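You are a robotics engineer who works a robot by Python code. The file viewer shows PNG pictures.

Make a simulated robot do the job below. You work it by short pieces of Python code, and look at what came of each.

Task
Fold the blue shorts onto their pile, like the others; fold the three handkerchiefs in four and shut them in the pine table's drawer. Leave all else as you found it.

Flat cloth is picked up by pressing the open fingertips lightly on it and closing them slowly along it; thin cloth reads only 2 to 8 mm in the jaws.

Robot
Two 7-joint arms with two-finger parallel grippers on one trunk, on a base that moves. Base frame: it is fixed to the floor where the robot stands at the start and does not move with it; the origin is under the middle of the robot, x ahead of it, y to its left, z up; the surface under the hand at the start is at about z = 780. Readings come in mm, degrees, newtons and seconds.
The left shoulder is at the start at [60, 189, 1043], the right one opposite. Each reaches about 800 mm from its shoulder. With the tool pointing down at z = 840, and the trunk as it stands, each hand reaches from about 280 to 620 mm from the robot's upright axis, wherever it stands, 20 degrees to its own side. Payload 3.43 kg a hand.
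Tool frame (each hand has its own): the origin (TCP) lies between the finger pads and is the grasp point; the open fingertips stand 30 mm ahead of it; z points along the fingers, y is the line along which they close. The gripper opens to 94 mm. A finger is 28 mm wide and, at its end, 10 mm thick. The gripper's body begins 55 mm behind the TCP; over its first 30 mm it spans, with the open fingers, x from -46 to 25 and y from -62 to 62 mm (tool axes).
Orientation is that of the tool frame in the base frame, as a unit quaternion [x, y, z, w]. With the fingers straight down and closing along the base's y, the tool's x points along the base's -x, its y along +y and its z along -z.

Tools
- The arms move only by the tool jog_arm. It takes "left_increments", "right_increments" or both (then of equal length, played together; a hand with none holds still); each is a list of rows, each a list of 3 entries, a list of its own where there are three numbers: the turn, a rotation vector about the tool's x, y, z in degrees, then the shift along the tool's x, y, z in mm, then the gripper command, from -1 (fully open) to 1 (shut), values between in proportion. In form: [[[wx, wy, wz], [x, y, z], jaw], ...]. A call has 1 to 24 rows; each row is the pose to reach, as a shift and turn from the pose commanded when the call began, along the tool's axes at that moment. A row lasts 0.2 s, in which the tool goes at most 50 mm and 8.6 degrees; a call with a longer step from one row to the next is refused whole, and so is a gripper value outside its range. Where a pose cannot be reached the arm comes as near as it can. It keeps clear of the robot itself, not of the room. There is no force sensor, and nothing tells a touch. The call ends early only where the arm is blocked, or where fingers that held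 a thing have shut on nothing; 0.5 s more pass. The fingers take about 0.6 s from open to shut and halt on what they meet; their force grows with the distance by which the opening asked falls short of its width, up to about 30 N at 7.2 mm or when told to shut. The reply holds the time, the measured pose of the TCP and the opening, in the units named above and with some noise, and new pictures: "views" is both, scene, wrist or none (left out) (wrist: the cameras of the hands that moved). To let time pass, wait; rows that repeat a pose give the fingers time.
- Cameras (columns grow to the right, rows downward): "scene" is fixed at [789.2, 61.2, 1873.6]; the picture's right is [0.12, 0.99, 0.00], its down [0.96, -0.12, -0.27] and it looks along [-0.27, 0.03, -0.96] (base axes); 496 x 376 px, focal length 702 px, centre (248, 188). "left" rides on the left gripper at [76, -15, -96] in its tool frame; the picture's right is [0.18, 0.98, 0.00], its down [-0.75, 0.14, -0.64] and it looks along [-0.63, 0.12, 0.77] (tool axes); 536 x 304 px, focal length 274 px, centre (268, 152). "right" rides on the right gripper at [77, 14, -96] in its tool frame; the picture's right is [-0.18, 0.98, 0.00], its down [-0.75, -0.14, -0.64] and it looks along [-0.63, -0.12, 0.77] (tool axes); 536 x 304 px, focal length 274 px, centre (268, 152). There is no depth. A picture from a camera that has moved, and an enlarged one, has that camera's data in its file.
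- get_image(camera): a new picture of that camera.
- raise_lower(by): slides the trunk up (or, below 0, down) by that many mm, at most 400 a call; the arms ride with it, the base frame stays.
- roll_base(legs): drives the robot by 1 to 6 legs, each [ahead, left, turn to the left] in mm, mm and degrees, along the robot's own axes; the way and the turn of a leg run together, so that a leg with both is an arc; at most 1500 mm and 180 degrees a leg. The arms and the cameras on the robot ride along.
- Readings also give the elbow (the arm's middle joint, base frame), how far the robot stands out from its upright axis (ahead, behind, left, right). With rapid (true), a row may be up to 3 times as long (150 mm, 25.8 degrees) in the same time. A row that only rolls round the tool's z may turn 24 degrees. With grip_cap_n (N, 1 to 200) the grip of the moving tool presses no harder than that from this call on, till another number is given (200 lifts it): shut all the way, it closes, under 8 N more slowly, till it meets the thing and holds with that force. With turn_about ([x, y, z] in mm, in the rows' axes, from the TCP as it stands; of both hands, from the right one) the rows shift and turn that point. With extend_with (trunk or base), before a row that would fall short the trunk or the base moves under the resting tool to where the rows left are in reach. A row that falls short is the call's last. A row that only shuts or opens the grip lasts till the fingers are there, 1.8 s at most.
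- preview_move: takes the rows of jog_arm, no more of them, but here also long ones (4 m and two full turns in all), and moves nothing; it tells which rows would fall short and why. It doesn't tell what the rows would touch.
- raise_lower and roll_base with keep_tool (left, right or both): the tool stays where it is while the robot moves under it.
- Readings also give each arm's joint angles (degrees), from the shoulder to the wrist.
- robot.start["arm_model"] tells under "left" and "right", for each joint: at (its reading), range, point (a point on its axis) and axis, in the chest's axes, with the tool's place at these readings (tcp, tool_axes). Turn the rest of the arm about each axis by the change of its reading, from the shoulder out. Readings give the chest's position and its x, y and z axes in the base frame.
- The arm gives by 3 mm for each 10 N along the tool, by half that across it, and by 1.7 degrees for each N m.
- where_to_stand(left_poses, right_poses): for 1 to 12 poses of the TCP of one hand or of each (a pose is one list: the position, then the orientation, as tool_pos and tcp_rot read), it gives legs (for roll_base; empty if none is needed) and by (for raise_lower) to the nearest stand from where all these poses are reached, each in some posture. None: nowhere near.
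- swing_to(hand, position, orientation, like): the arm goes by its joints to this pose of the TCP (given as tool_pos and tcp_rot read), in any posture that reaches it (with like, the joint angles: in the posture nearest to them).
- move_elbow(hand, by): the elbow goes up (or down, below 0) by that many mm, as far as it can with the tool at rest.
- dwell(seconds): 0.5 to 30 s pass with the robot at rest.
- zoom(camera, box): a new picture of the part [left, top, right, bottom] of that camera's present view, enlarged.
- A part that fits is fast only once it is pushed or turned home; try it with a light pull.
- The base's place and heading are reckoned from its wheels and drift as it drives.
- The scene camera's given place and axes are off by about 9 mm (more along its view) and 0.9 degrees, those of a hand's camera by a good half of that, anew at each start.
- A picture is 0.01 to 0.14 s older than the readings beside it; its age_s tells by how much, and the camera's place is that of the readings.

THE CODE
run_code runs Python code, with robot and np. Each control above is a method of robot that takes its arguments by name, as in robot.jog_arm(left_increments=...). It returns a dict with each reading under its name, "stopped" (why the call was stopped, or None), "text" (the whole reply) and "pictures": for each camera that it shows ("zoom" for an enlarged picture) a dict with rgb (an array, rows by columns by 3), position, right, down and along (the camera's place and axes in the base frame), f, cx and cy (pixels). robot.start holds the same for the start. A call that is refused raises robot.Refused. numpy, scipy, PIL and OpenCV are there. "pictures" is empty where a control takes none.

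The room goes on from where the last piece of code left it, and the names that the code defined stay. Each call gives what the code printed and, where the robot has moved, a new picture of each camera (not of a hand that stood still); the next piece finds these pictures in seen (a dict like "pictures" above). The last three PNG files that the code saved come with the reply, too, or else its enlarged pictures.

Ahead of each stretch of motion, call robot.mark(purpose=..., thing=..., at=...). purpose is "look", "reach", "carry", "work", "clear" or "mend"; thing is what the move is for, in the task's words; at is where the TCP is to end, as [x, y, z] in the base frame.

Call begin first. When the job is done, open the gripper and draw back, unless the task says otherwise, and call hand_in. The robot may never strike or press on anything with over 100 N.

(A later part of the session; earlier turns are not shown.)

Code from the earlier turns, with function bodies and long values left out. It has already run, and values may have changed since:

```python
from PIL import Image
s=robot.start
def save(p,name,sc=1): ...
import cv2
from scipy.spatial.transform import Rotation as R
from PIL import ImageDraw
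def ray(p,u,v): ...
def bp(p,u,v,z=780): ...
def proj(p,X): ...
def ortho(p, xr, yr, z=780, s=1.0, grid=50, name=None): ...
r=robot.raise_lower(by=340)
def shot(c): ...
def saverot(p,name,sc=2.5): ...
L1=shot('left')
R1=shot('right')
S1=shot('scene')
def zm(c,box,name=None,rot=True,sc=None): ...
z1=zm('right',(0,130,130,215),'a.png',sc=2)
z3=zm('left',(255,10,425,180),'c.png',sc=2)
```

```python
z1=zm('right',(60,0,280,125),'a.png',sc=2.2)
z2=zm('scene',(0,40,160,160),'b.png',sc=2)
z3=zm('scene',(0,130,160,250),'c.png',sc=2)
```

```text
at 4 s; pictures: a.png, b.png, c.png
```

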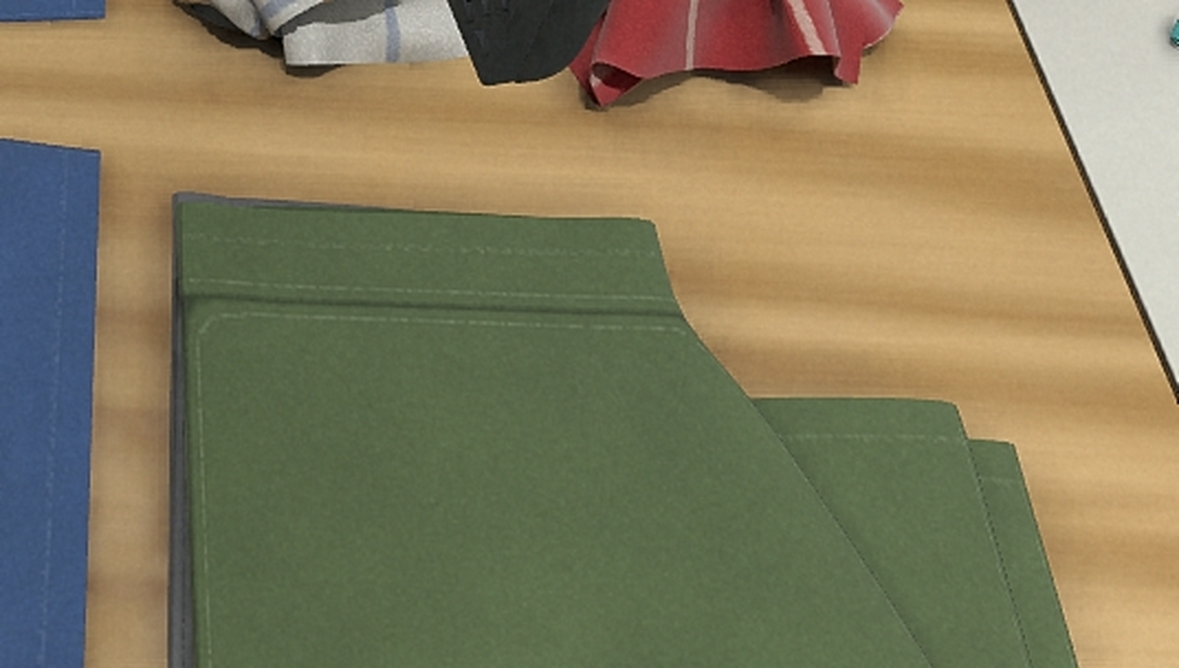

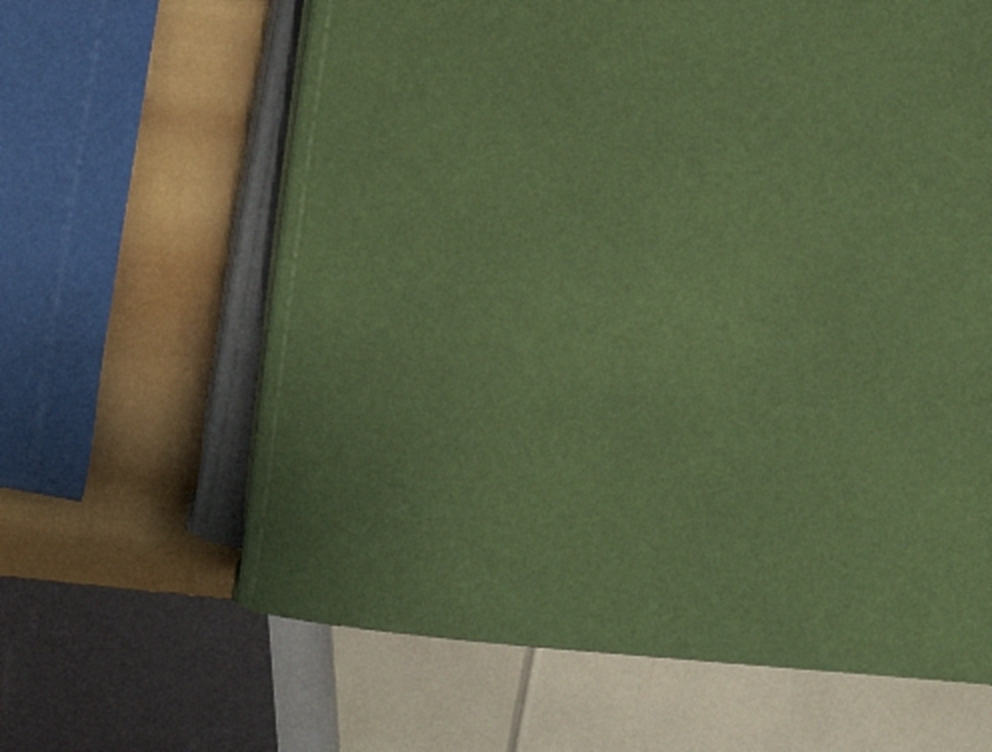

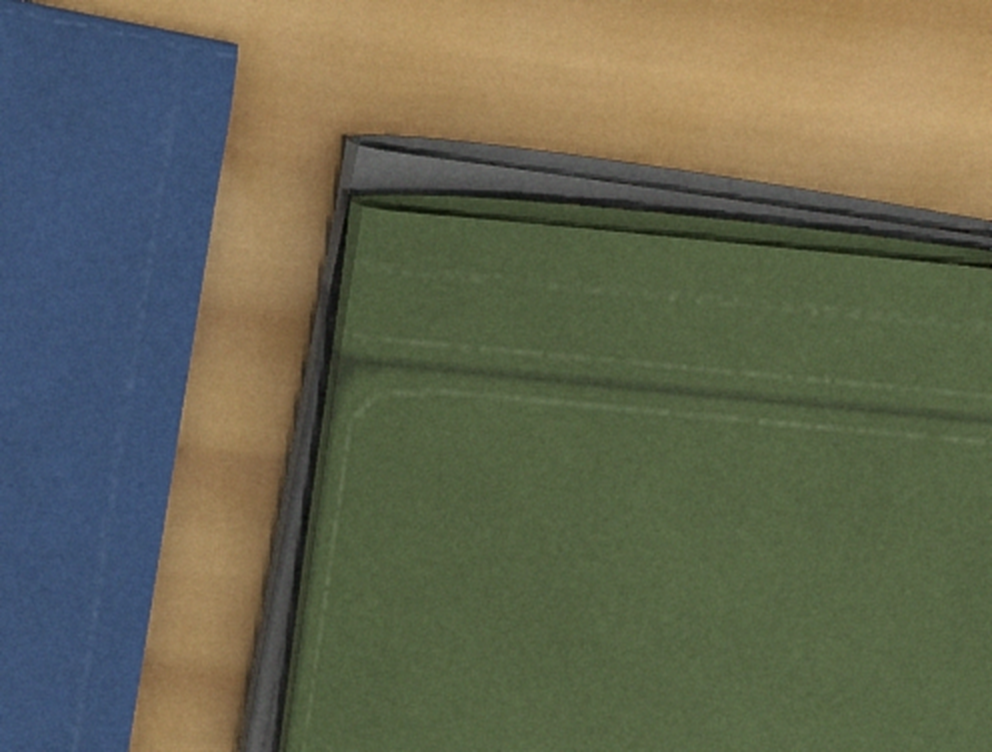

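```python
L0=s['pictures']['left'];R0=s['pictures']['right']
def montage(items,name,half=10,up=12,cols=5):
    # items: (label,p,(u,v))
    n=len(items);rows=(n+cols-1)//cols;sz=2*half*up
    M=Image.new('RGB',(cols*(sz+6),rows*(sz+6)))
    for i,(lab,p,(u,v)) in enumerate(items):
        A=np.array([[1/up,0,u-half-.5+.5/up],[0,1/up,v-half-.5+.5/up]])
        im=cv2.warpAffine(np.asarray(p['rgb']).astype('uint8'),A,(sz,sz),flags=cv2.INTER_CUBIC|cv2.WARP_INVERSE_MAP)
        I=Image.fromarray(im);d=ImageDraw.Draw(I,'RGBA')
        for k in range(-half,half+1,5):
            c=(k+half)*up; col=(255,0,0,160) if k==0 else (255,255,255,60)
            d.line([(c,0),(c,sz)],fill=col);d.line([(0,c),(sz,c)],fill=col)
        d.text((2,2),f"{lab} {u:.1f},{v:.1f}",fill=(255,255,0))
        M.paste(I,((i%cols)*(sz+6),(i//cols)*(sz+6)))
    M.save(name)
un=lambda x,y:(536-x/2.5,304-y/2.5)
obs={
'S1':{'A':(122.3,243),'B':(114.8,286.3),'C':(237,277),'D':(425.5,177.3),'E':(382.5,292),'F':(455.5,169),'G':(446.3,326),'N':(147,82)},
'R1':{'A':un(686,518),'B':un(689,456),'C':un(493,479),'D':un(74,667),'G':un(175,430),'H':un(694,262)},
'L1':{'B':un(1148,685),'C':un(931,639),'D':un(560,708),'E':un(708,548),'F':un(500,710),'G':un(630,483),'H':un(1147,449),'I':un(718,394),'F2':un(310,610)},
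'L0':{'D':(862/2.5,246/2.5),'E':(615/2.5,451/2.5),'F':(966/2.5,236/2.5),'G':(727/2.5,521/2.5),'F2':(1256/2.5,372/2.5)},
}
cams={'S1':S1,'R1':R1,'L1':L1,'L0':L0,'R0':R0}
it=[(c+k,cams[c],uv) for c in obs for k,uv in obs[c].items()]
montage(it[:15],'a.png');montage(it[15:],'b.png')
```

```text
at 4 s; pictures: a.png, b.png
```

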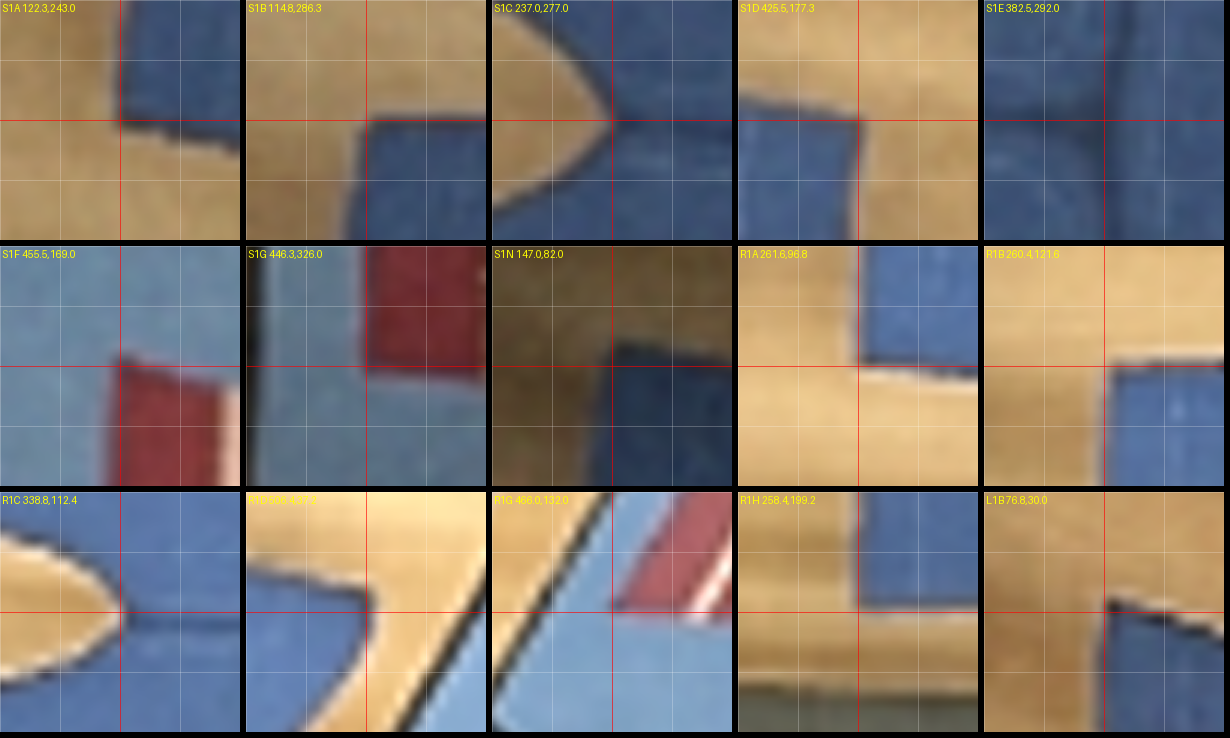

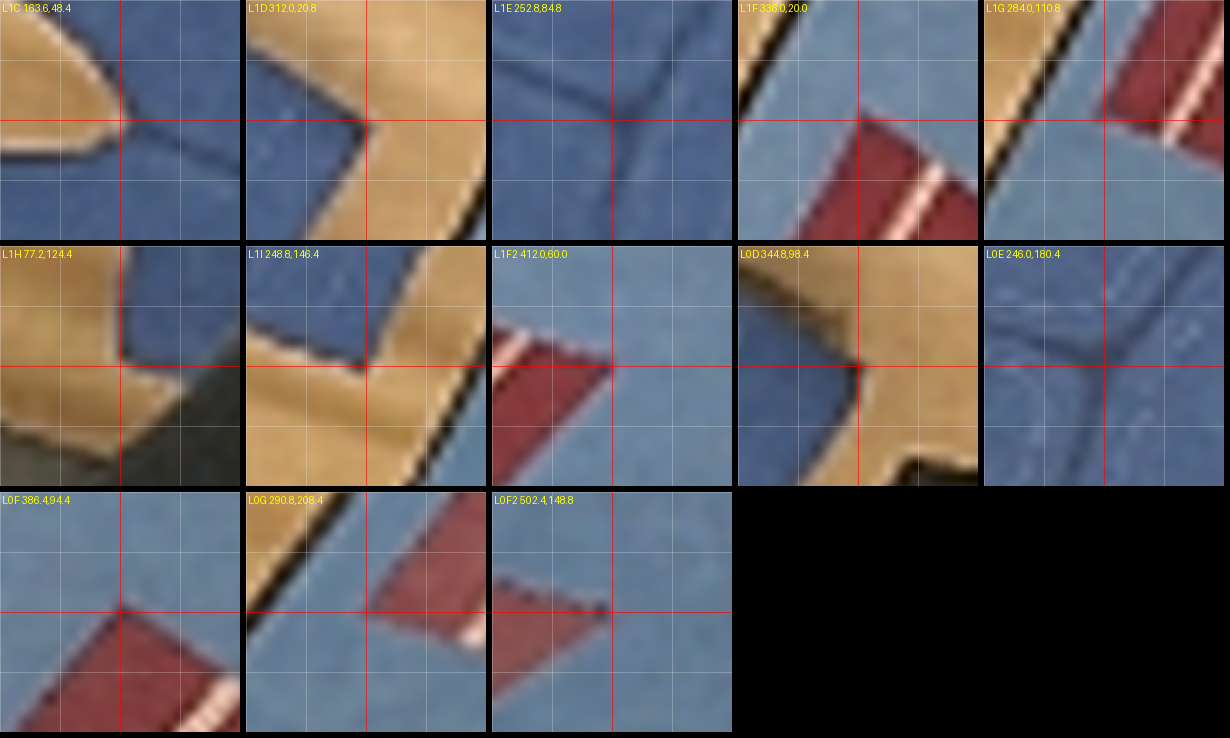

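```python
from scipy.optimize import least_squares
obs={
'S1':{'A':(122,243.5),'B':(114.8,286.1),'C':(237.2,277),'D':(426,177.1),'E':(382.7,292.6),'F':(455.2,168.2),'G':(446.1,326.7),'N':(146.8,80),'M':(254.7,108.3)},
'R1':{'A':(261.4,96.9),'B':(260.8,121.4),'C':(339.4,112.7),'D':(507.2,35.6),'G':(465.8,131.7),'H':(258.2,198.7),'K':un(945,550),'K2':un(1086,636)},
'L1':{'B':(76.9,28.1),'C':(164.5,48.9),'D':(312.6,21.1),'E':(254.5,84.5),'F':(336.2,19.3),'G':(283.2,110.1),'H':(77.1,124),'I':(248.8,147.1),'F2':(412.4,60)},
'L0':{'D':(345.4,98.2),'E':(245.8,179.8),'F':(386.5,93.6),'G':(290.6,208.6),'F2':(502.4,148.7)},
'R0':{'M':(1250/2.5,56/2.5),'K':(176/2.5,518/2.5)},
}
camtype={'S1':'scene','R1':'right','R0':'right','L1':'left','L0':'left'}
def corr(p,c):
    # c: rot(3,deg, in camera axes), trans(3, camera axes)
    B=np.stack([p['right'],p['down'],p['along']],1).astype(float)
    U,_,Vt=np.linalg.svd(B);B=U@Vt
    B2=B@R.from_rotvec(np.radians(c[:3])).as_matrix()
    q=dict(p);q['right'],q['down'],q['along']=B2[:,0],B2[:,1],B2[:,2];q['position']=np.array(p['position'])+B@c[3:6]
    return q
names=sorted({k for c in obs for k in obs[c]})
x0=[]
for n in names:
    c=[c for c in obs if n in obs[c]][0]; x0+=list(bp(cams[c],*obs[c][n],785))
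def res(x):
    cc={'scene':x[0:6],'left':x[6:12],'right':x[12:18]};zt=x[18];pts=x[19:].reshape(-1,3);r=[]
    for c in obs:
        q=corr(cams[c],cc[camtype[c]])
        for n,uv in obs[c].items(): r+=list((proj(q,pts[names.index(n)])[0]-uv)/0.7)
    r+=list(x[0:3]/0.7)+list(x[3:6]/np.array([7,7,12]))
    for o in(6,12): r+=list(x[o:o+3]/0.6)+list(x[o+3:o+6]/4)
    r.append((zt-780)/4)
    for n in names:
        z=pts[names.index(n),2]
        if n in 'ABCEHINM': r.append((z-zt-3)/1.5)
        if n in('F','G','F2'): r.append((z-zt-1)/4)
        if n=='K2': r.append((z-zt-20)/10)
    return np.array(r)
sol=least_squares(res,np.r_[np.zeros(18),780,x0]);x=sol.x
print(sol.cost,np.round(x[:18].reshape(3,6),2),x[18])
for n,p in zip(names,x[19:].reshape(-1,3)):print(n,np.round(p,1))
print(np.round(sol.fun[:66],1))
CAL={'scene':x[0:6],'left':x[6:12],'right':x[12:18]}
z=zm('scene',(380,140,460,200),'a.png',sc=2)
z=zm('right',(460,10,536,60),'b.png',sc=2)
```

```text
7.800832148574779 [[-0.27  0.15 -0.08  0.62  2.15 -7.07]
 [-0.89 -0.16  0.    1.86  3.59  3.69]
 [ 0.8   0.2  -0.54 -3.89 -4.39 -2.42]] 780.9587012302983
A [ 559.7 -108.6  784.2]
B [ 625.4 -124.2  783.9]
C [634.5  66.6 784.2]
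D [510.3 389.  790.8]
E [685.3 288.4 784.2]
F [498.6 441.7 781.6]
F2 [551.6 654.8 780. ]
G [748.1 378.1 780.9]
H [ 901.4 -188.3  784.2]
I [893.9 304.4 784. ]
K [ 483.6 -322.1  797.6]
K2 [ 392.6 -400.3  801. ]
M [356.  128.6 783.8]
N [284.  -46.7 784. ]
[-0.2  0.2  0.2 -0.1 -0.1  0.4  0.2  0.  -0.4  0.1 -0.2  0.   0.3 -0.1
 -0.   0.   0.2 -0.4  0.2 -0.3 -0.4  0.1  0.4  0.2  0.  -0.8  0.   0.1
 -0.6  0.1  0.5  0.3 -0.   0.   0.   0.1 -0.  -0.7 -0.5  0.4 -0.2 -0.1
  0.   0.2 -0.4  0.   0.5 -0.1  0.  -0.  -0.6  0.1 -0.   0.2  0.6  0.1
  0.1 -0.  -0.2 -0.1  0.4  0.  -0.1  0.1 -0.3 -0.2]
at 4 s; pictures: a.png, b.png
```

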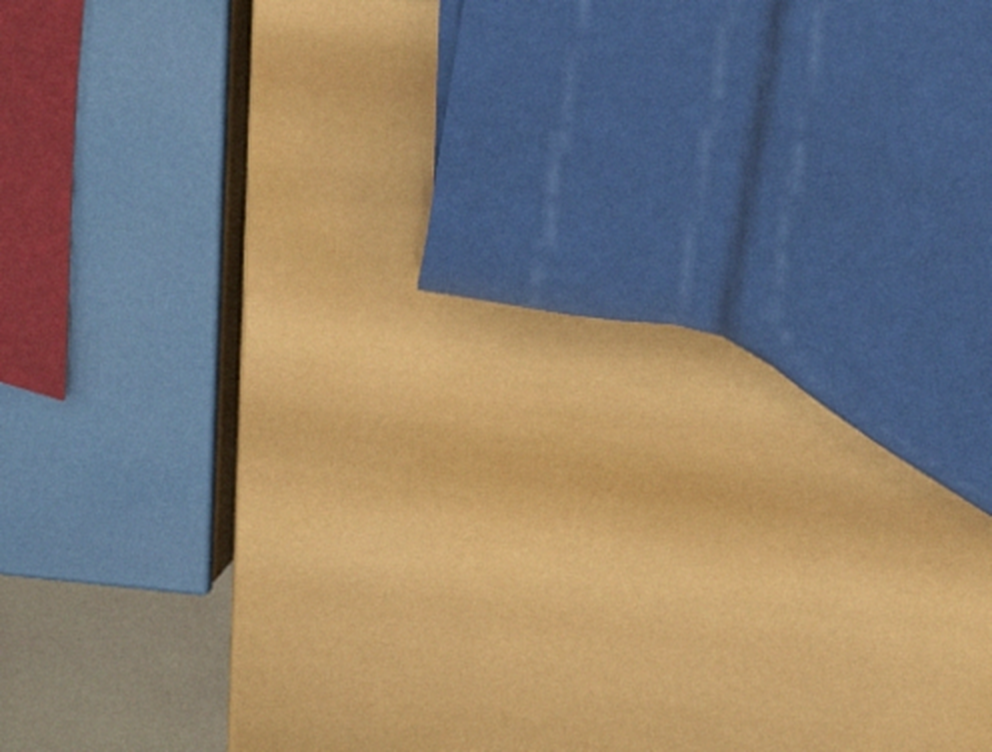

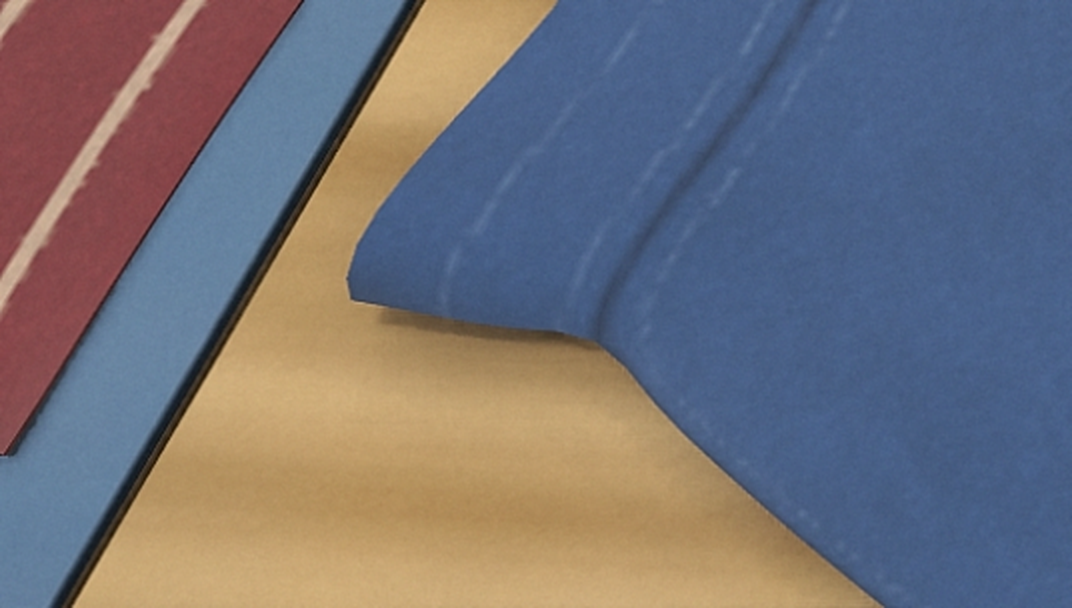

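```python
def C(p,t): return corr(p,CAL[t])
q=C(S1,'scene')
e1=bp(q,443,97,780);e2=bp(q,130,65.3,780)
print(e1,e2,np.degrees(np.arctan2(-(e1-e2)[0],(e1-e2)[1])))
TH=np.radians(-13.0)
U=np.array([np.cos(TH),np.sin(TH),0]);V=np.array([-np.sin(TH),np.cos(TH),0]);Z=np.array([0,0,1.])
def W(u,v,z=0): return u*U+v*V+z*Z
def T(X): X=np.asarray(X,float); return np.stack([X@U,X@V,X[...,2]],-1)
def orthoT(p,ur,vr,z=781,s=1.0,grid=50,name=None,pts=None):
    H=int((ur[1]-ur[0])*s);Wd=int((vr[1]-vr[0])*s)
    us=ur[1]-(np.arange(H)+.5)/s; vs=vr[1]-(np.arange(Wd)+.5)/s
    A,B=np.meshgrid(us,vs,indexing='ij')
    uv,zz=proj(p,A[...,None]*U+B[...,None]*V+z*Z)
    uv[zz<=0]=-100
    im=cv2.remap(np.asarray(p['rgb']).astype('uint8'),(uv[...,0]-.5).astype('float32'),(uv[...,1]-.5).astype('float32'),cv2.INTER_CUBIC)
    I=Image.fromarray(im)
    d=ImageDraw.Draw(I,'RGBA')
    if grid:
        for x in range(int(np.ceil(ur[0]/grid))*grid,int(ur[1])+1,grid):
            r=(ur[1]-x)*s; d.line([(0,r),(Wd,r)],fill=(255,255,255,60)); d.text((2,r-11),str(x),fill=(255,255,0))
        for y in range(int(np.ceil(vr[0]/grid))*grid,int(vr[1])+1,grid):
            c=(vr[1]-y)*s; d.line([(c,0),(c,H)],fill=(255,255,255,60)); d.text((c+2,2),str(y),fill=(255,255,0))
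    if pts is not None:
        for a in pts:
            r=(ur[1]-a[0])*s;c=(vr[1]-a[1])*s; d.ellipse([c-4,r-4,c+4,r+4],outline=(255,0,255,255))
    if name: I.save(name)
    return I
for n,p in zip(names,x[19:].reshape(-1,3)):print(n,np.round(T(p),1))
orthoT(C(S1,'scene'),(200,1000),(-450,600),s=1.25,name='a.png')
orthoT(C(R1,'right'),(200,1000),(-450,600),s=1.25,name='b.png')
orthoT(C(L1,'left'),(200,1000),(-450,600),s=1.25,name='c.png')
```

```text
[372.08814504 446.8298823  780.        ] [251.61069396 -73.375382   780.        ] -13.039583128371573
A [569.8  20.1 784.2]
B [637.3  19.6 783.9]
C [603.2 207.6 784.2]
D [409.7 493.8 790.8]
E [602.8 435.1 784.2]
F [386.5 542.5 781.6]
F2 [390.1 762.1 780. ]
G [643.8 536.7 780.9]
H [920.7  19.3 784.2]
I [802.5 497.7 784. ]
K [ 543.7 -205.1  797.6]
K2 [ 472.6 -301.7  801. ]
M [317.9 205.4 783.8]
N [287.2  18.4 784. ]
at 4 s; pictures: a.png, b.png, c.png
```

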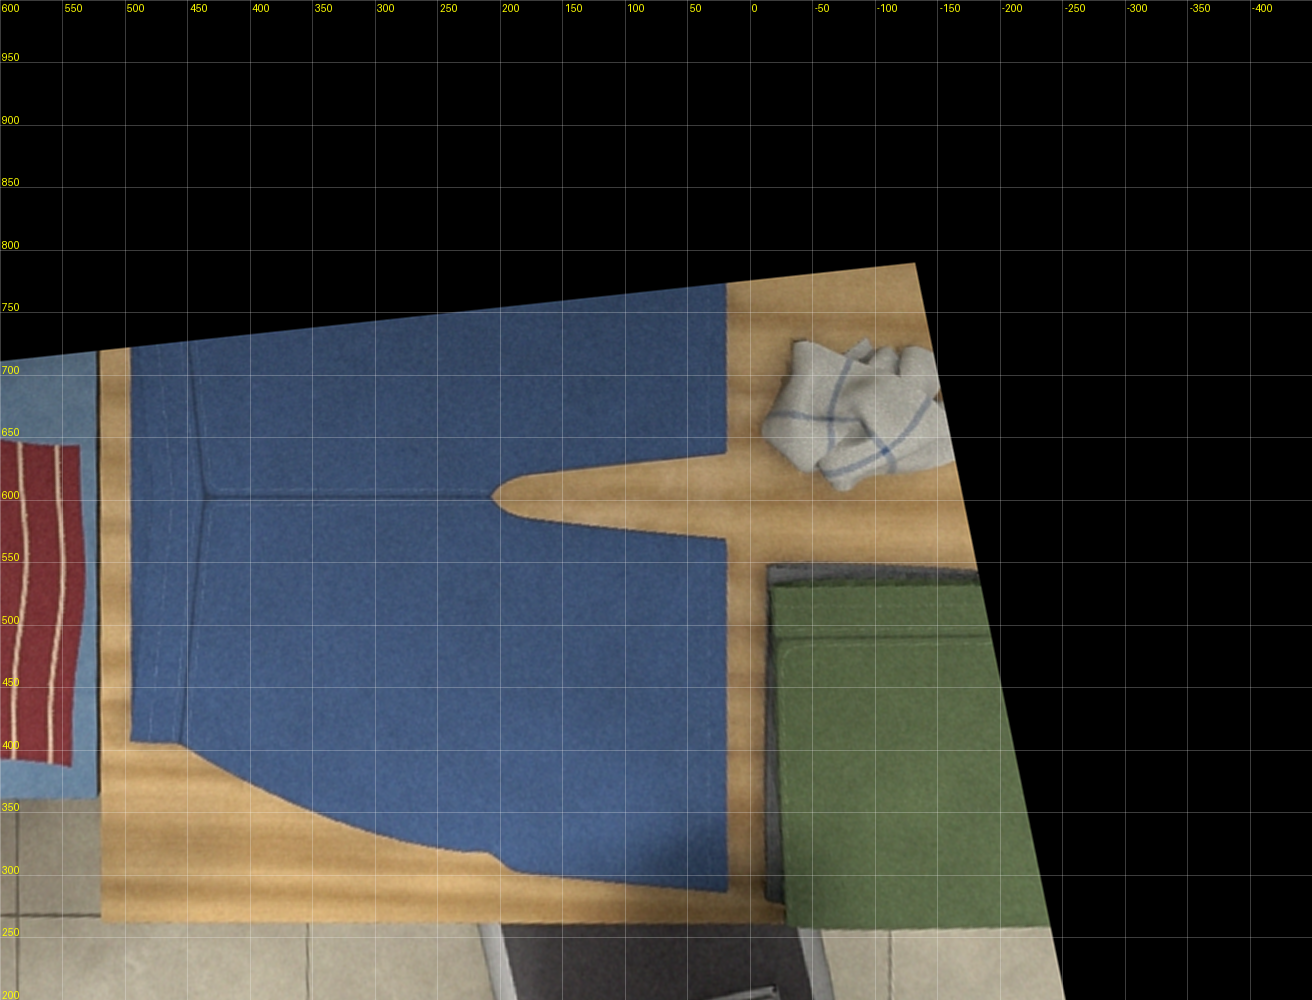

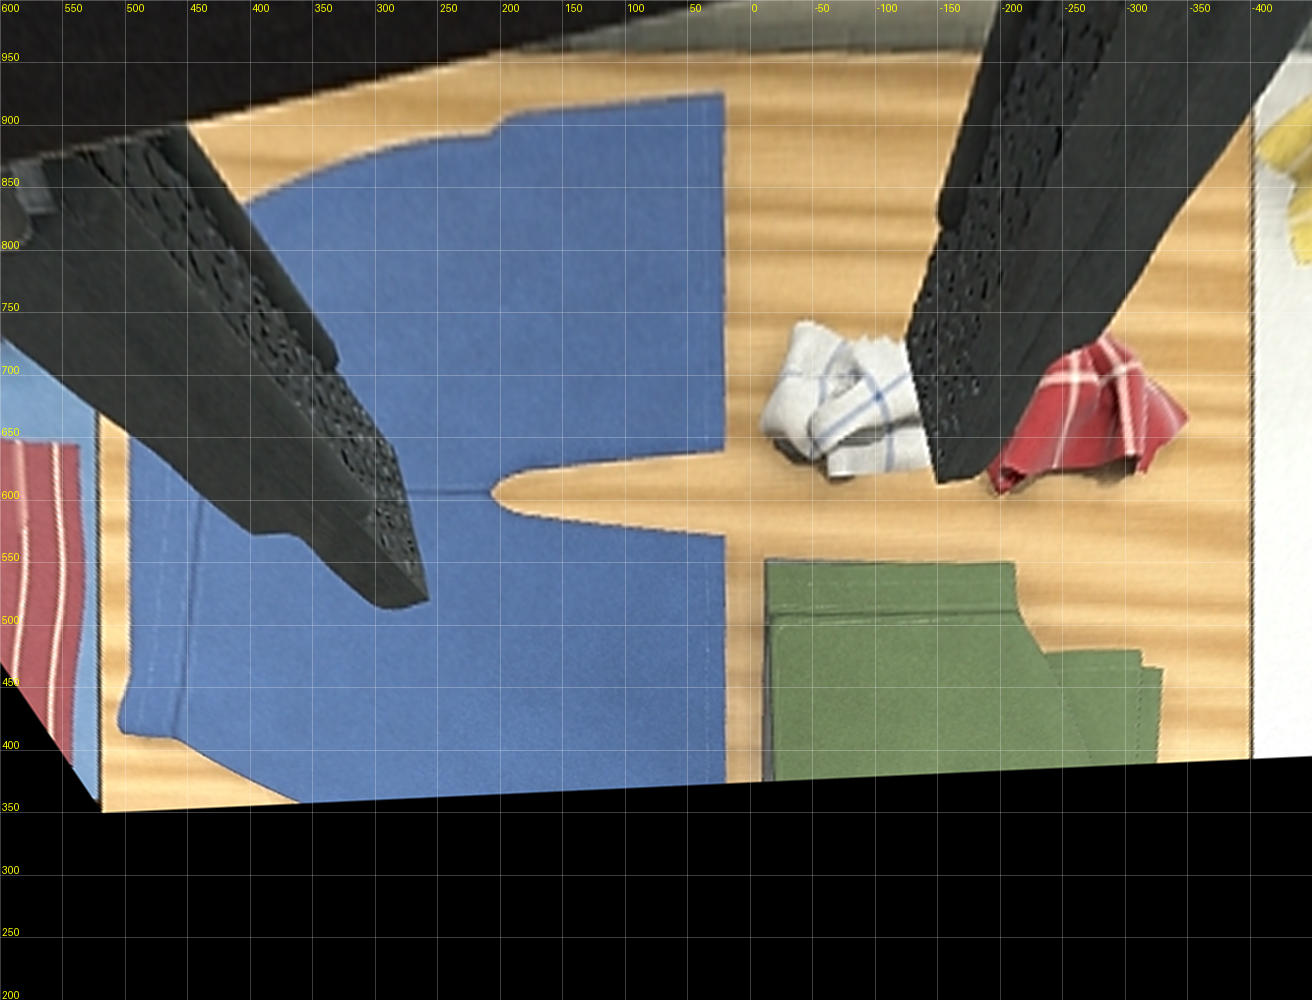

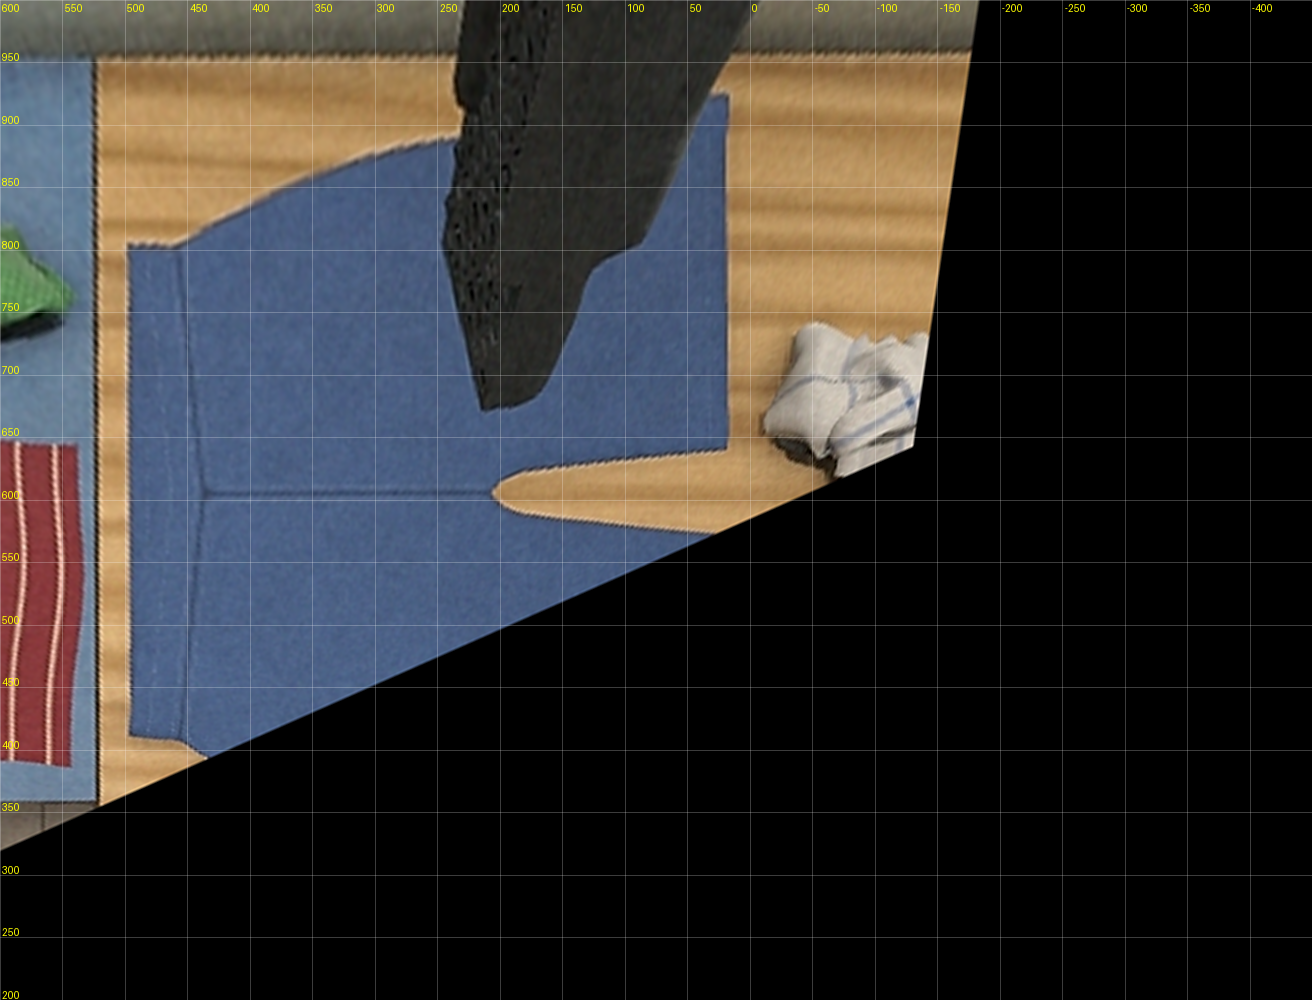

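```python
AM=s['arm_model']
def fk(h,q,allpts=False):
    m=AM[h];Rm=np.eye(3);t=np.zeros(3);pts=[]
    for i in range(7):
        p=np.array(m['point'][i]);a=np.array(m['axis'][i]);a=a/np.linalg.norm(a)
        pts.append(Rm@p+t)
        Ri=R.from_rotvec(a*np.radians(q[i]-m['at'][i])).as_matrix()
        t=Rm@(p-Ri@p)+t;Rm=Rm@Ri
    P_=Rm@np.array(m['tcp'])+t;Ro=Rm@np.array(m['tool_axes']).T
    return (P_,Ro,pts) if allpts else (P_,Ro)
def ik(h,pos,Rot,q0=None,tries=1):
    m=AM[h];lo,hi=np.array(m['range']).T;best=None
    rng=np.random.default_rng(0)
    for k in range(tries):
        qs=np.clip(np.array(q0 if q0 is not None else m['at'],float),lo+1,hi-1) if k==0 else rng.uniform(lo,hi)
        def f(q):
            p,r_=fk(h,q);return np.r_[p-pos,200*R.from_matrix(r_.T@Rot).as_rotvec(),0.01*(q-qs)]
        so=least_squares(f,qs,bounds=(lo,hi),max_nfev=60)
        e=np.linalg.norm(so.fun[:6])
        if best is None or e<best[1]: best=(so.x,e)
        if e<1:break
    return best
RT=np.stack([U,V,Z],1)   # table->base
D0=np.diag([-1.,1,-1])
def ori(yaw=0,tilt=0,tdir=0):
    """table-frame orientation: tool down, turned by yaw about z; then leaned by tilt so fingers point toward azimuth tdir"""
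    ax=np.array([np.sin(np.radians(tdir)),-np.cos(np.radians(tdir)),0])
    return R.from_rotvec(ax*np.radians(tilt)).as_matrix()@R.from_euler('z',yaw,degrees=True).as_matrix()@D0
print(ori(0,30,0)[:,2])
def ikT(h,p,Ro,stand,q0=None,tries=1):
    bu,bv,bh,cz=stand;Rb=R.from_euler('z',bh,degrees=True).as_matrix()
    return ik(h,Rb.T@(np.array(p,float)-[bu+2,bv,cz]),Rb.T@Ro,q0,tries)
np.set_printoptions(precision=1,suppress=True,linewidth=200)
for cz in(1000,1050,1100,1150):
  print('cz',cz)
  for lab,h,p,Ro,st in[('R grasp','right',(295,45,808),ori(0,25),(-20,257,0,cz)),('L grasp','left',(420,470,808),ori(0,25),(-20,257,0,cz)),
     ('R top','right',(560,45,1080),ori(0,25),(-20,257,0,cz)),('L top','left',(580,470,970),ori(0,25),(-20,257,0,cz)),
     ('R top2','right',(640,45,1080),ori(0,10),(280,257,0,cz)),('L top2','left',(640,470,970),ori(0,10),(280,257,0,cz)),
     ('R end','right',(895,45,830),ori(0,0),(280,257,0,cz)),('L end','left',(790,470,830),ori(0,-20),(280,257,0,cz))]:
    q,e=ikT(h,p,Ro,st);print('  ',lab,q,round(e,1))
```

```text
[ 0.5        0.        -0.8660254]
cz 1000
   R grasp [  7.7  -7.3  46.4 135.   -9.8 -19.1   2.3] 0.0
   L grasp [  4.8  26.9  10.2 129.  -10.7 -11.2   6.2] 0.0
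   R top [  3.   29.3 -10.8  81.5   1.5  55.   -3.5] 0.1
   L top [  3.1  37.1 -10.   91.2   2.3  36.9  -4.6] 0.0
   R top2 [  4.8  -3.7 -12.3 125.4   0.9  55.   -5.1] 23.9
   L top2 [  5.4   3.1  -5.7 132.7   1.5  40.   -6.4] 0.0
   R end [  2.3  63.6 -12.3  70.2  -0.   55.   -2.3] 13.9
   L end [  2.8  53.9 -12.4  94.   -1.1  55.   -2.1] 37.2
cz 1050
   R grasp [  7.7   1.5  55.7 127.4  -6.5 -29.5  -1.3] 0.0
   L grasp [  4.8  32.9  17.4 123.6  -6.4 -18.8   1.7] 0.0
   R top [ 3.  23.2  4.3 81.6  1.7 46.  -3.9] 0.0
   L top [ 3.1 39.6 -7.1 94.1  2.8 28.6 -5.3] 0.0
   R top2 [  4.8  -9.2   8.  116.7   1.   54.6  -5.4] 0.0
   L top2 [  5.4   6.9  -0.9 135.7   2.   28.4  -7.1] 0.0
   R end [  2.3  71.  -12.3  65.1  -0.   55.   -2.3] 5.1
   L end [  2.8  61.7 -12.3  89.2  -1.1  55.   -2.1] 25.4
cz 1100
   R grasp [  7.7  11.9  62.5 118.4  -5.2 -37.6  -2.8] 0.0
   L grasp [  4.8  40.6  21.7 117.9  -4.9 -25.1   0.1] 0.0
   R top [ 3.  24.1  8.  85.9  2.  37.1 -4.3] 0.0
   L top [ 3.1 43.1 -4.3 95.2  3.8 21.1 -6.3] 0.0
   R top2 [  4.9  -7.7  12.2 121.6   1.2  43.9  -5.6] 0.0
   L top2 [  5.4  12.1   4.7 136.5   3.3  16.8  -8.5] 0.0
   R end [ 2.3 72.5  0.5 52.1 -0.  55.  -2.3] 0.0
   L end [  2.7  69.7 -12.3  83.5  -1.1  55.   -2. ] 16.3
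cz 1150
   R grasp [  7.7  24.2  65.8 109.   -4.6 -43.7  -3.7] 0.0
   L grasp [  4.8  49.3  24.2 111.5  -4.1 -29.9  -0.8] 0.0
   R top [ 3.  26.2 11.5 88.5  2.5 28.9 -4.9] 0.0
   L top [ 3.1 47.6 -1.6 94.8  5.5 14.4 -8.1] 0.0
   R top2 [  4.9  -4.6  17.1 124.6   1.5  33.   -6. ] 0.0
   L top2 [  5.4  17.4  12.7 133.9   8.9   6.2 -14.2] 0.0
   R end [ 2.3 80.   0.1 47.3 -0.1 52.7 -2.3] 0.0
   L end [  2.7  78.  -12.3  76.8  -1.1  55.   -2. ] 10.2
at 4 s; pictures: none, as the robot has not moved
```

```python
from scipy.interpolate import PchipInterpolator
from scipy.spatial.transform import Slerp
LAST={};CMD={};JAW={'left':94.,'right':94.}
def meas(h,r=None):
    r=r or LAST
    return T(r[h+'_tool_pos']),RT.T@R.from_quat(r[h+'_tcp_rot']).as_matrix()
def upd(r,sync=()):
    for k,v in r.items():
        if k!='pictures':LAST[k]=v
    for h in sync: CMD[h]=meas(h)
def stand():
    x_,y_,hd=LAST['robot x, y, heading'];t=T([x_,y_,0]);return np.array([t[0],t[1],hd-np.degrees(TH),LAST['chest position'][2]])
def status(r=None):
    if r is not None and r.get('stopped'):print('STOPPED:',r['stopped'])
    print('t',LAST['t'],'stand',stand())
    for h in('left','right'):
        p,Ro=meas(h);e=p-CMD[h][0]
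        print(h,p,'err',e,'rot err %.1f'%np.degrees(R.from_matrix(Ro.T@CMD[h][1]).magnitude()),'w',LAST[h+'_grip_width'],'q',np.array(LAST[h+'_joint angles']))
upd(r,('left','right'))
def mark(purpose,thing,at): robot.mark(purpose=purpose,thing=thing,at=[float(a) for a in W(*at)])
def leg_to(u,v,hd,frm=None):
    st=stand() if frm is None else frm;dth=hd-st[2];th=np.radians(dth)
    d=R.from_euler('z',-(st[2]+dth/2),degrees=True).apply([u-st[0],v-st[1],0])[:2]/np.sinc(th/2/np.pi)
    return [float(d[0]),float(d[1]),float(dth)]
def goto(u,v,hd=0,keep=None):
    kw={'keep_tool':keep} if keep else {}
    r=robot.roll_base(legs=[leg_to(u,v,hd)],**kw);upd(r,('left','right'));status(r);return r
def trunk(z,keep=None):
    kw={'keep_tool':keep} if keep else {}
    r=robot.raise_lower(by=float(z-LAST['chest position'][2]),**kw);upd(r,('left','right'));status(r);return r
def plan(wps,v=35,w=7,ease=True,n=None):
    """wps: {hand:[(pos,Rot or None,opening or None),...]} equal lengths -> rows per hand"""
    hs=list(wps);K=len(wps[hs[0]]);seq={}
    for h in hs:
        L=[(CMD[h][0],CMD[h][1],JAW[h])]
        for a in wps[h]:
            a=list(a)+[None]*(3-len(a))
            L.append((np.array(a[0],float) if a[0] is not None else L[-1][0],a[1] if a[1] is not None else L[-1][1],a[2] if a[2] is not None else L[-1][2]))
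        seq[h]=L
    vs=np.broadcast_to(v,(K,))
    dur=[max(max(np.linalg.norm(seq[h][i+1][0]-seq[h][i][0])/vs[i],np.degrees(R.from_matrix(seq[h][i][1].T@seq[h][i+1][1]).magnitude())/w,abs(seq[h][i+1][2]-seq[h][i][2])/30,.05) for h in hs) for i in range(K)]
    ts=np.r_[0,np.cumsum(dur)];Tt=ts[-1]
    N=n or int(np.ceil(Tt+(1.5 if ease else 0)))
    for _ in range(40):
        k=np.arange(1,N+1)
        sp=np.ones(N)
        if ease and N>=4: sp[0]=.5;sp[-1]=.35;sp[-2]=.75
        tt=np.cumsum(sp)/sp.sum()*Tt;tt[-1]=Tt;tt=np.minimum(tt,Tt);out={};ok=True
        for h in hs:
            Pp=PchipInterpolator(ts,np.array([a[0] for a in seq[h]]))(tt)
            Rr=Slerp(ts,R.from_matrix(np.array([a[1] for a in seq[h]])))(tt).as_matrix()
            J=np.interp(tt,ts,[a[2] for a in seq[h]])
            out[h]=list(zip(Pp,Rr,J));pv=seq[h][0]
            for a in out[h]:
                if np.linalg.norm(a[0]-pv[0])>49 or np.degrees(R.from_matrix(pv[1].T@a[1]).magnitude())>8.4: ok=False
                pv=a
        if ok:return out
        N+=1
    raise Exception('plan')
def torows(h,L,base=None):
    p0,R0_=base or CMD[h]
    return [[[float(a) for a in np.degrees(R.from_matrix(R0_.T@Rr).as_rotvec())],[float(a) for a in R0_.T@(p-p0)],float(np.clip(1-j/47,-1,1))] for p,Rr,j in L]
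def run(rows,quiet=False,**kw):
    hs=list(rows);N=len(rows[hs[0]]);nch=int(np.ceil(N/24));sz=int(np.ceil(N/nch))
    for i in range(0,N,sz):
        r=robot.jog_arm(**{h+'_increments':torows(h,rows[h][i:i+sz]) for h in hs},**kw);upd(r)
        for h in hs:
            a=rows[h][i:i+sz][-1];CMD[h]=(np.array(a[0]),a[1]);JAW[h]=a[2]
        if r['stopped']:
            print(r['text']);upd(r,hs);break
    if not quiet:status(r)
    return r
def prev(rows):
    N=len(next(iter(rows.values())));idx=np.unique(np.linspace(0,N-1,min(N,24)).round().astype(int))
    r=robot.preview_move(**{h+'_increments':torows(h,[rows[h][i] for i in idx]) for h in rows});print(N,'rows:',r['text'][:900]);return r
def move(v=35,w=7,ease=True,n=None,kw={},**wps): return run(plan(wps,v,w,ease,n),**kw)
mark('reach','blue shorts',(220,208,985))
r=goto(-130,257,0)
r=trunk(1110)
print(r['text'])
```

```text
t 6.9 stand [-133.   258.8   -0.5 1382.8]
left [ 299.5  535.7 1338.2] err [0. 0. 0.] rot err 0.0 w 94.0 q [ 12.9  23.8  -8.  109.3  -0.2  55.3 -12.4]
right [ 216.6  211.7 1257.9] err [0. 0. 0.] rot err 0.0 w 94.0 q [-25.9   9.6  19.2 115.2  -0.2  35.9  26.4]
t 10.8 stand [-133.   258.7   -0.5 1110.3]
left [ 300.   534.  1066.2] err [0. 0. 0.] rot err 0.0 w 94.0 q [ 12.9  23.8  -7.9 109.2  -0.2  55.3 -12.4]
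right [217.6 210.2 985.4] err [0. 0. 0.] rot err 0.0 w 94.0 q [-25.9   9.8  19.1 115.2  -0.2  36.   26.4]
t: 10.8
left_tool_pos: [412.4, 452.8, 1066.2]
left_tcp_rot: [0.111, 0.994, 0.001, -0.004]
left_grip_width: 94.0
left_joint angles: [12.9, 23.8, -7.9, 109.2, -0.2, 55.3, -12.4]
left_elbow: [171.0, 452.0, 1399.0]
right_tool_pos: [259.3, 155.9, 985.4]
right_tcp_rot: [0.117, 0.993, -0.002, 0.0]
right_grip_width: 94.0
right_joint angles: [-25.9, 9.8, 19.1, 115.2, -0.2, 36.0, 26.4]
right_elbow: [74.9, 115.1, 1390.0]
trunk travel left (down, up): [-682.0, 308.0]
robot x, y, heading: [-71.4, 282.0, -13.5]
stands out: [480.0, 240.0, 330.0, 280.0]
chest position: [-69.4, 282.9, 1110.3]
chest axes: [[0.974, -0.2264, -0.0014], [0.2264, 0.974, -0.0007], [0.0015, 0.0004, 1.0]]
at 11 s; pictures: scene, right, left
```

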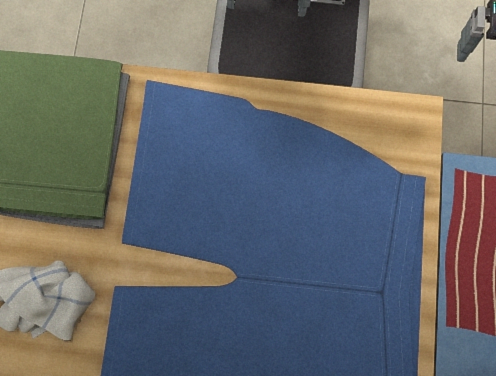

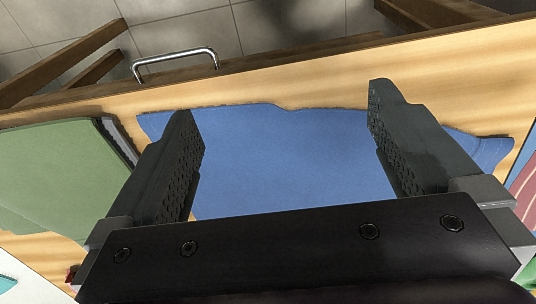

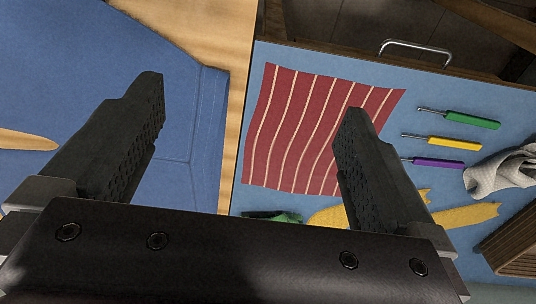

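```python
R2=seen['right'];L2=seen['left']
saverot(R2,'a.png')
z=zm('right',(0,80,200,200),'b.png',sc=2.2)
zh=zm('right',(90,20,260,110),'c.png',sc=2.2)
q=C(R2,'right')
for nm,uv in {'legR front foot':(124,19),'legR rear foot':(121,51),'legL':(376,3),'h1':(136,62),'h2':(212,49)}.items():
    print(nm,T(bp(q,*uv,0)),T(bp(q,*uv,700)))
```

```text
legR front foot [ 290.9 -348.6    0. ] [190.4  21.8 700. ]
legR rear foot [ 396.  -419.3    0. ] [227.4  -3.1 700. ]
legL [402.6 551.8   0. ] [229.7 338.8 700. ]
h1 [ 447.3 -382.3    0. ] [245.4   9.9 700. ]
h2 [452.6 -65.1   0. ] [247.3 121.6 700. ]
at 11 s; pictures: a.png, b.png, c.png
```

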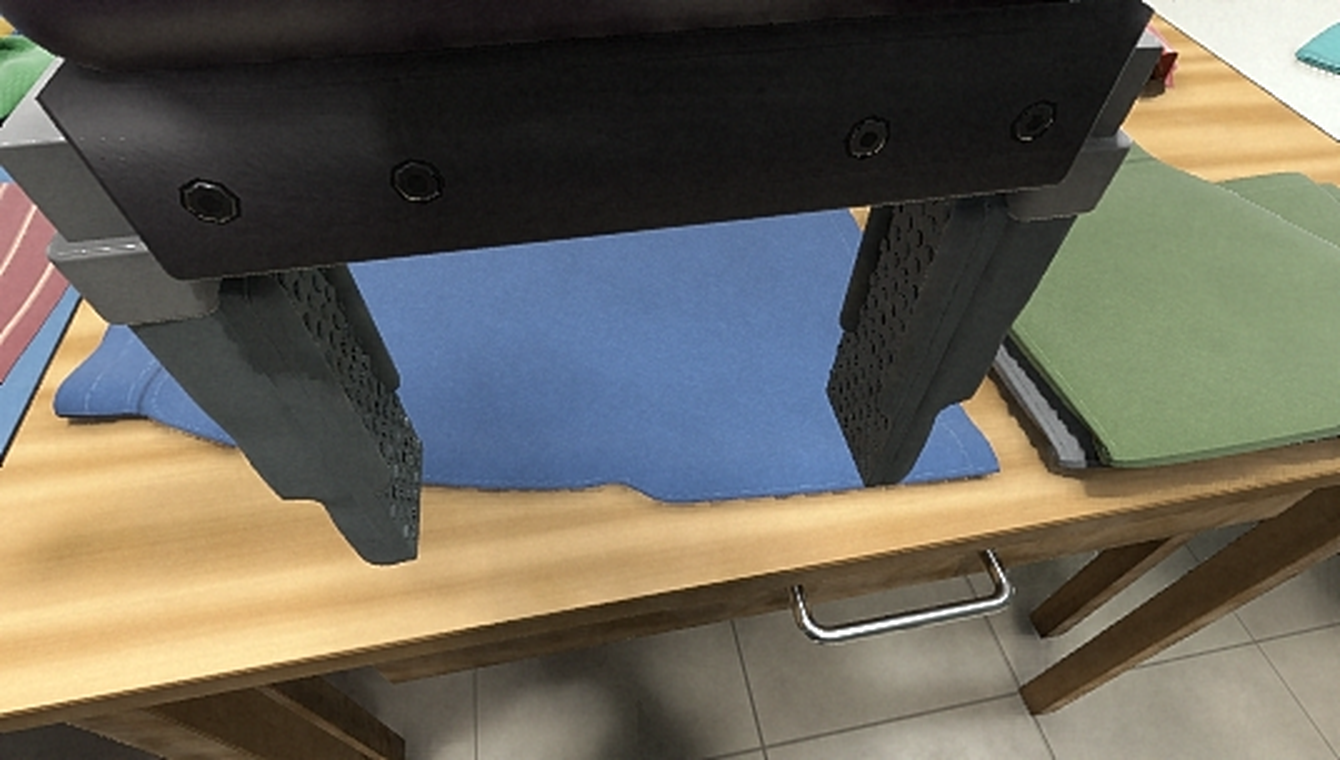

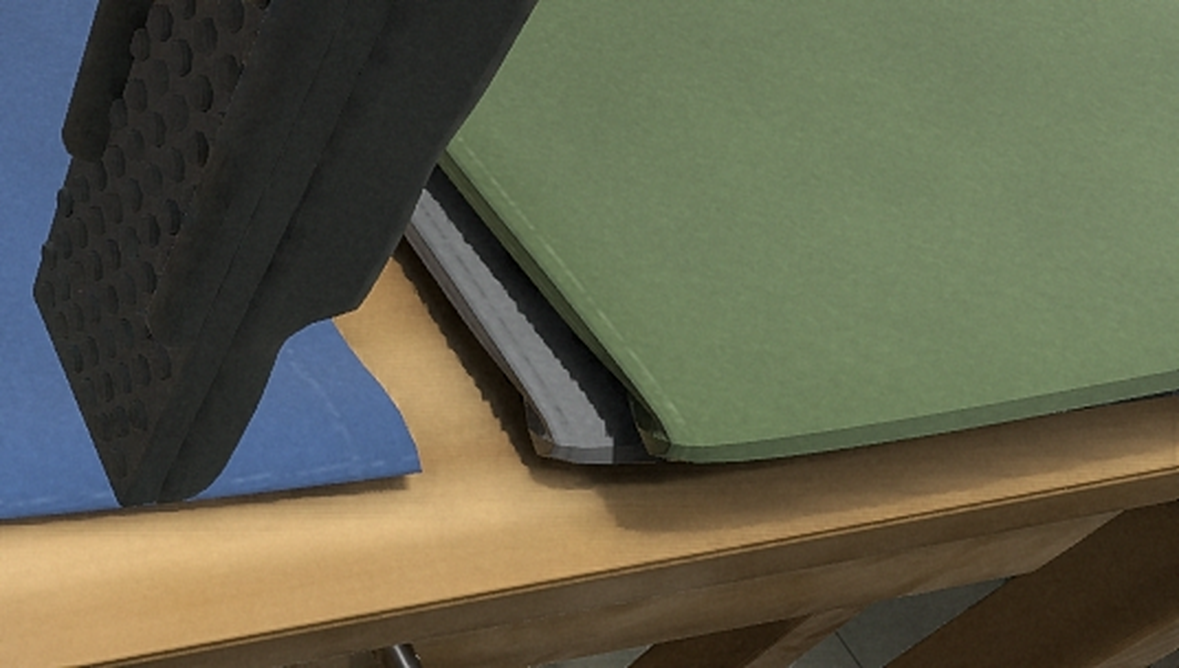

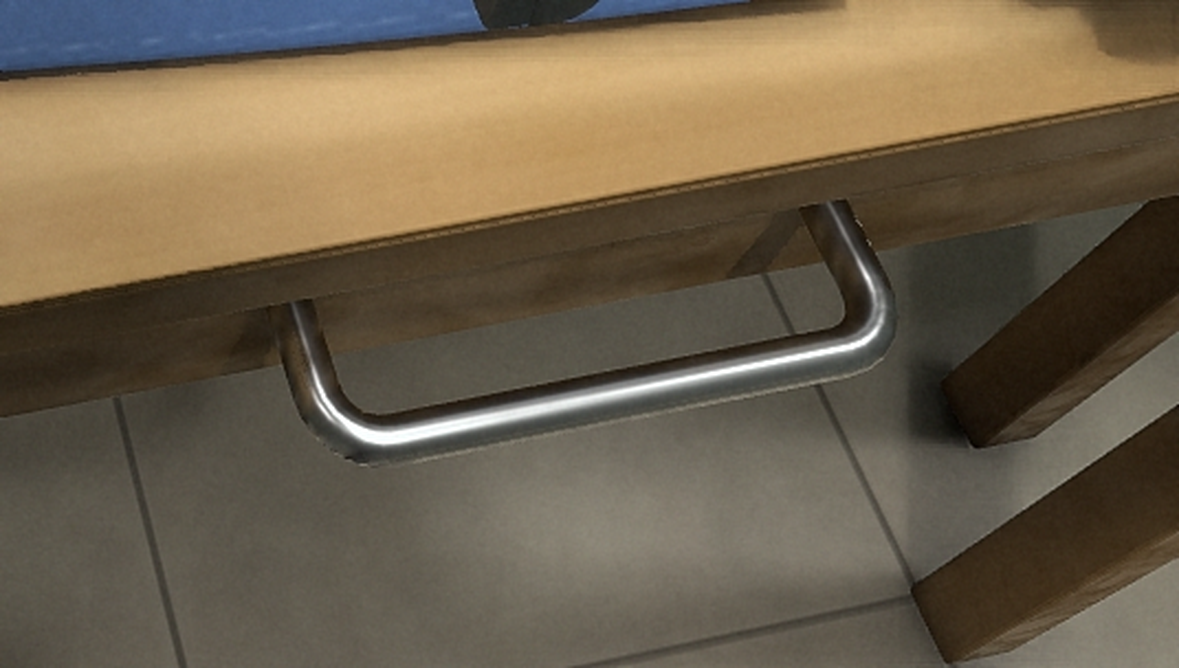

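```python
print(seen['scene']['position'])
PT={n:T(p) for n,p in zip(names,x[19:].reshape(-1,3))}
a=orthoT(C(R2,'right'),(200,600),(-250,560),s=1.6,z=783,name='a.png',pts=list(PT.values()))
b=orthoT(C(L2,'left'),(300,800),(0,800),s=1.6,z=783,name='b.png',pts=list(PT.values()))
```

```text
[ 789.2   61.2 1873.6]
at 11 s; pictures: a.png, b.png
```

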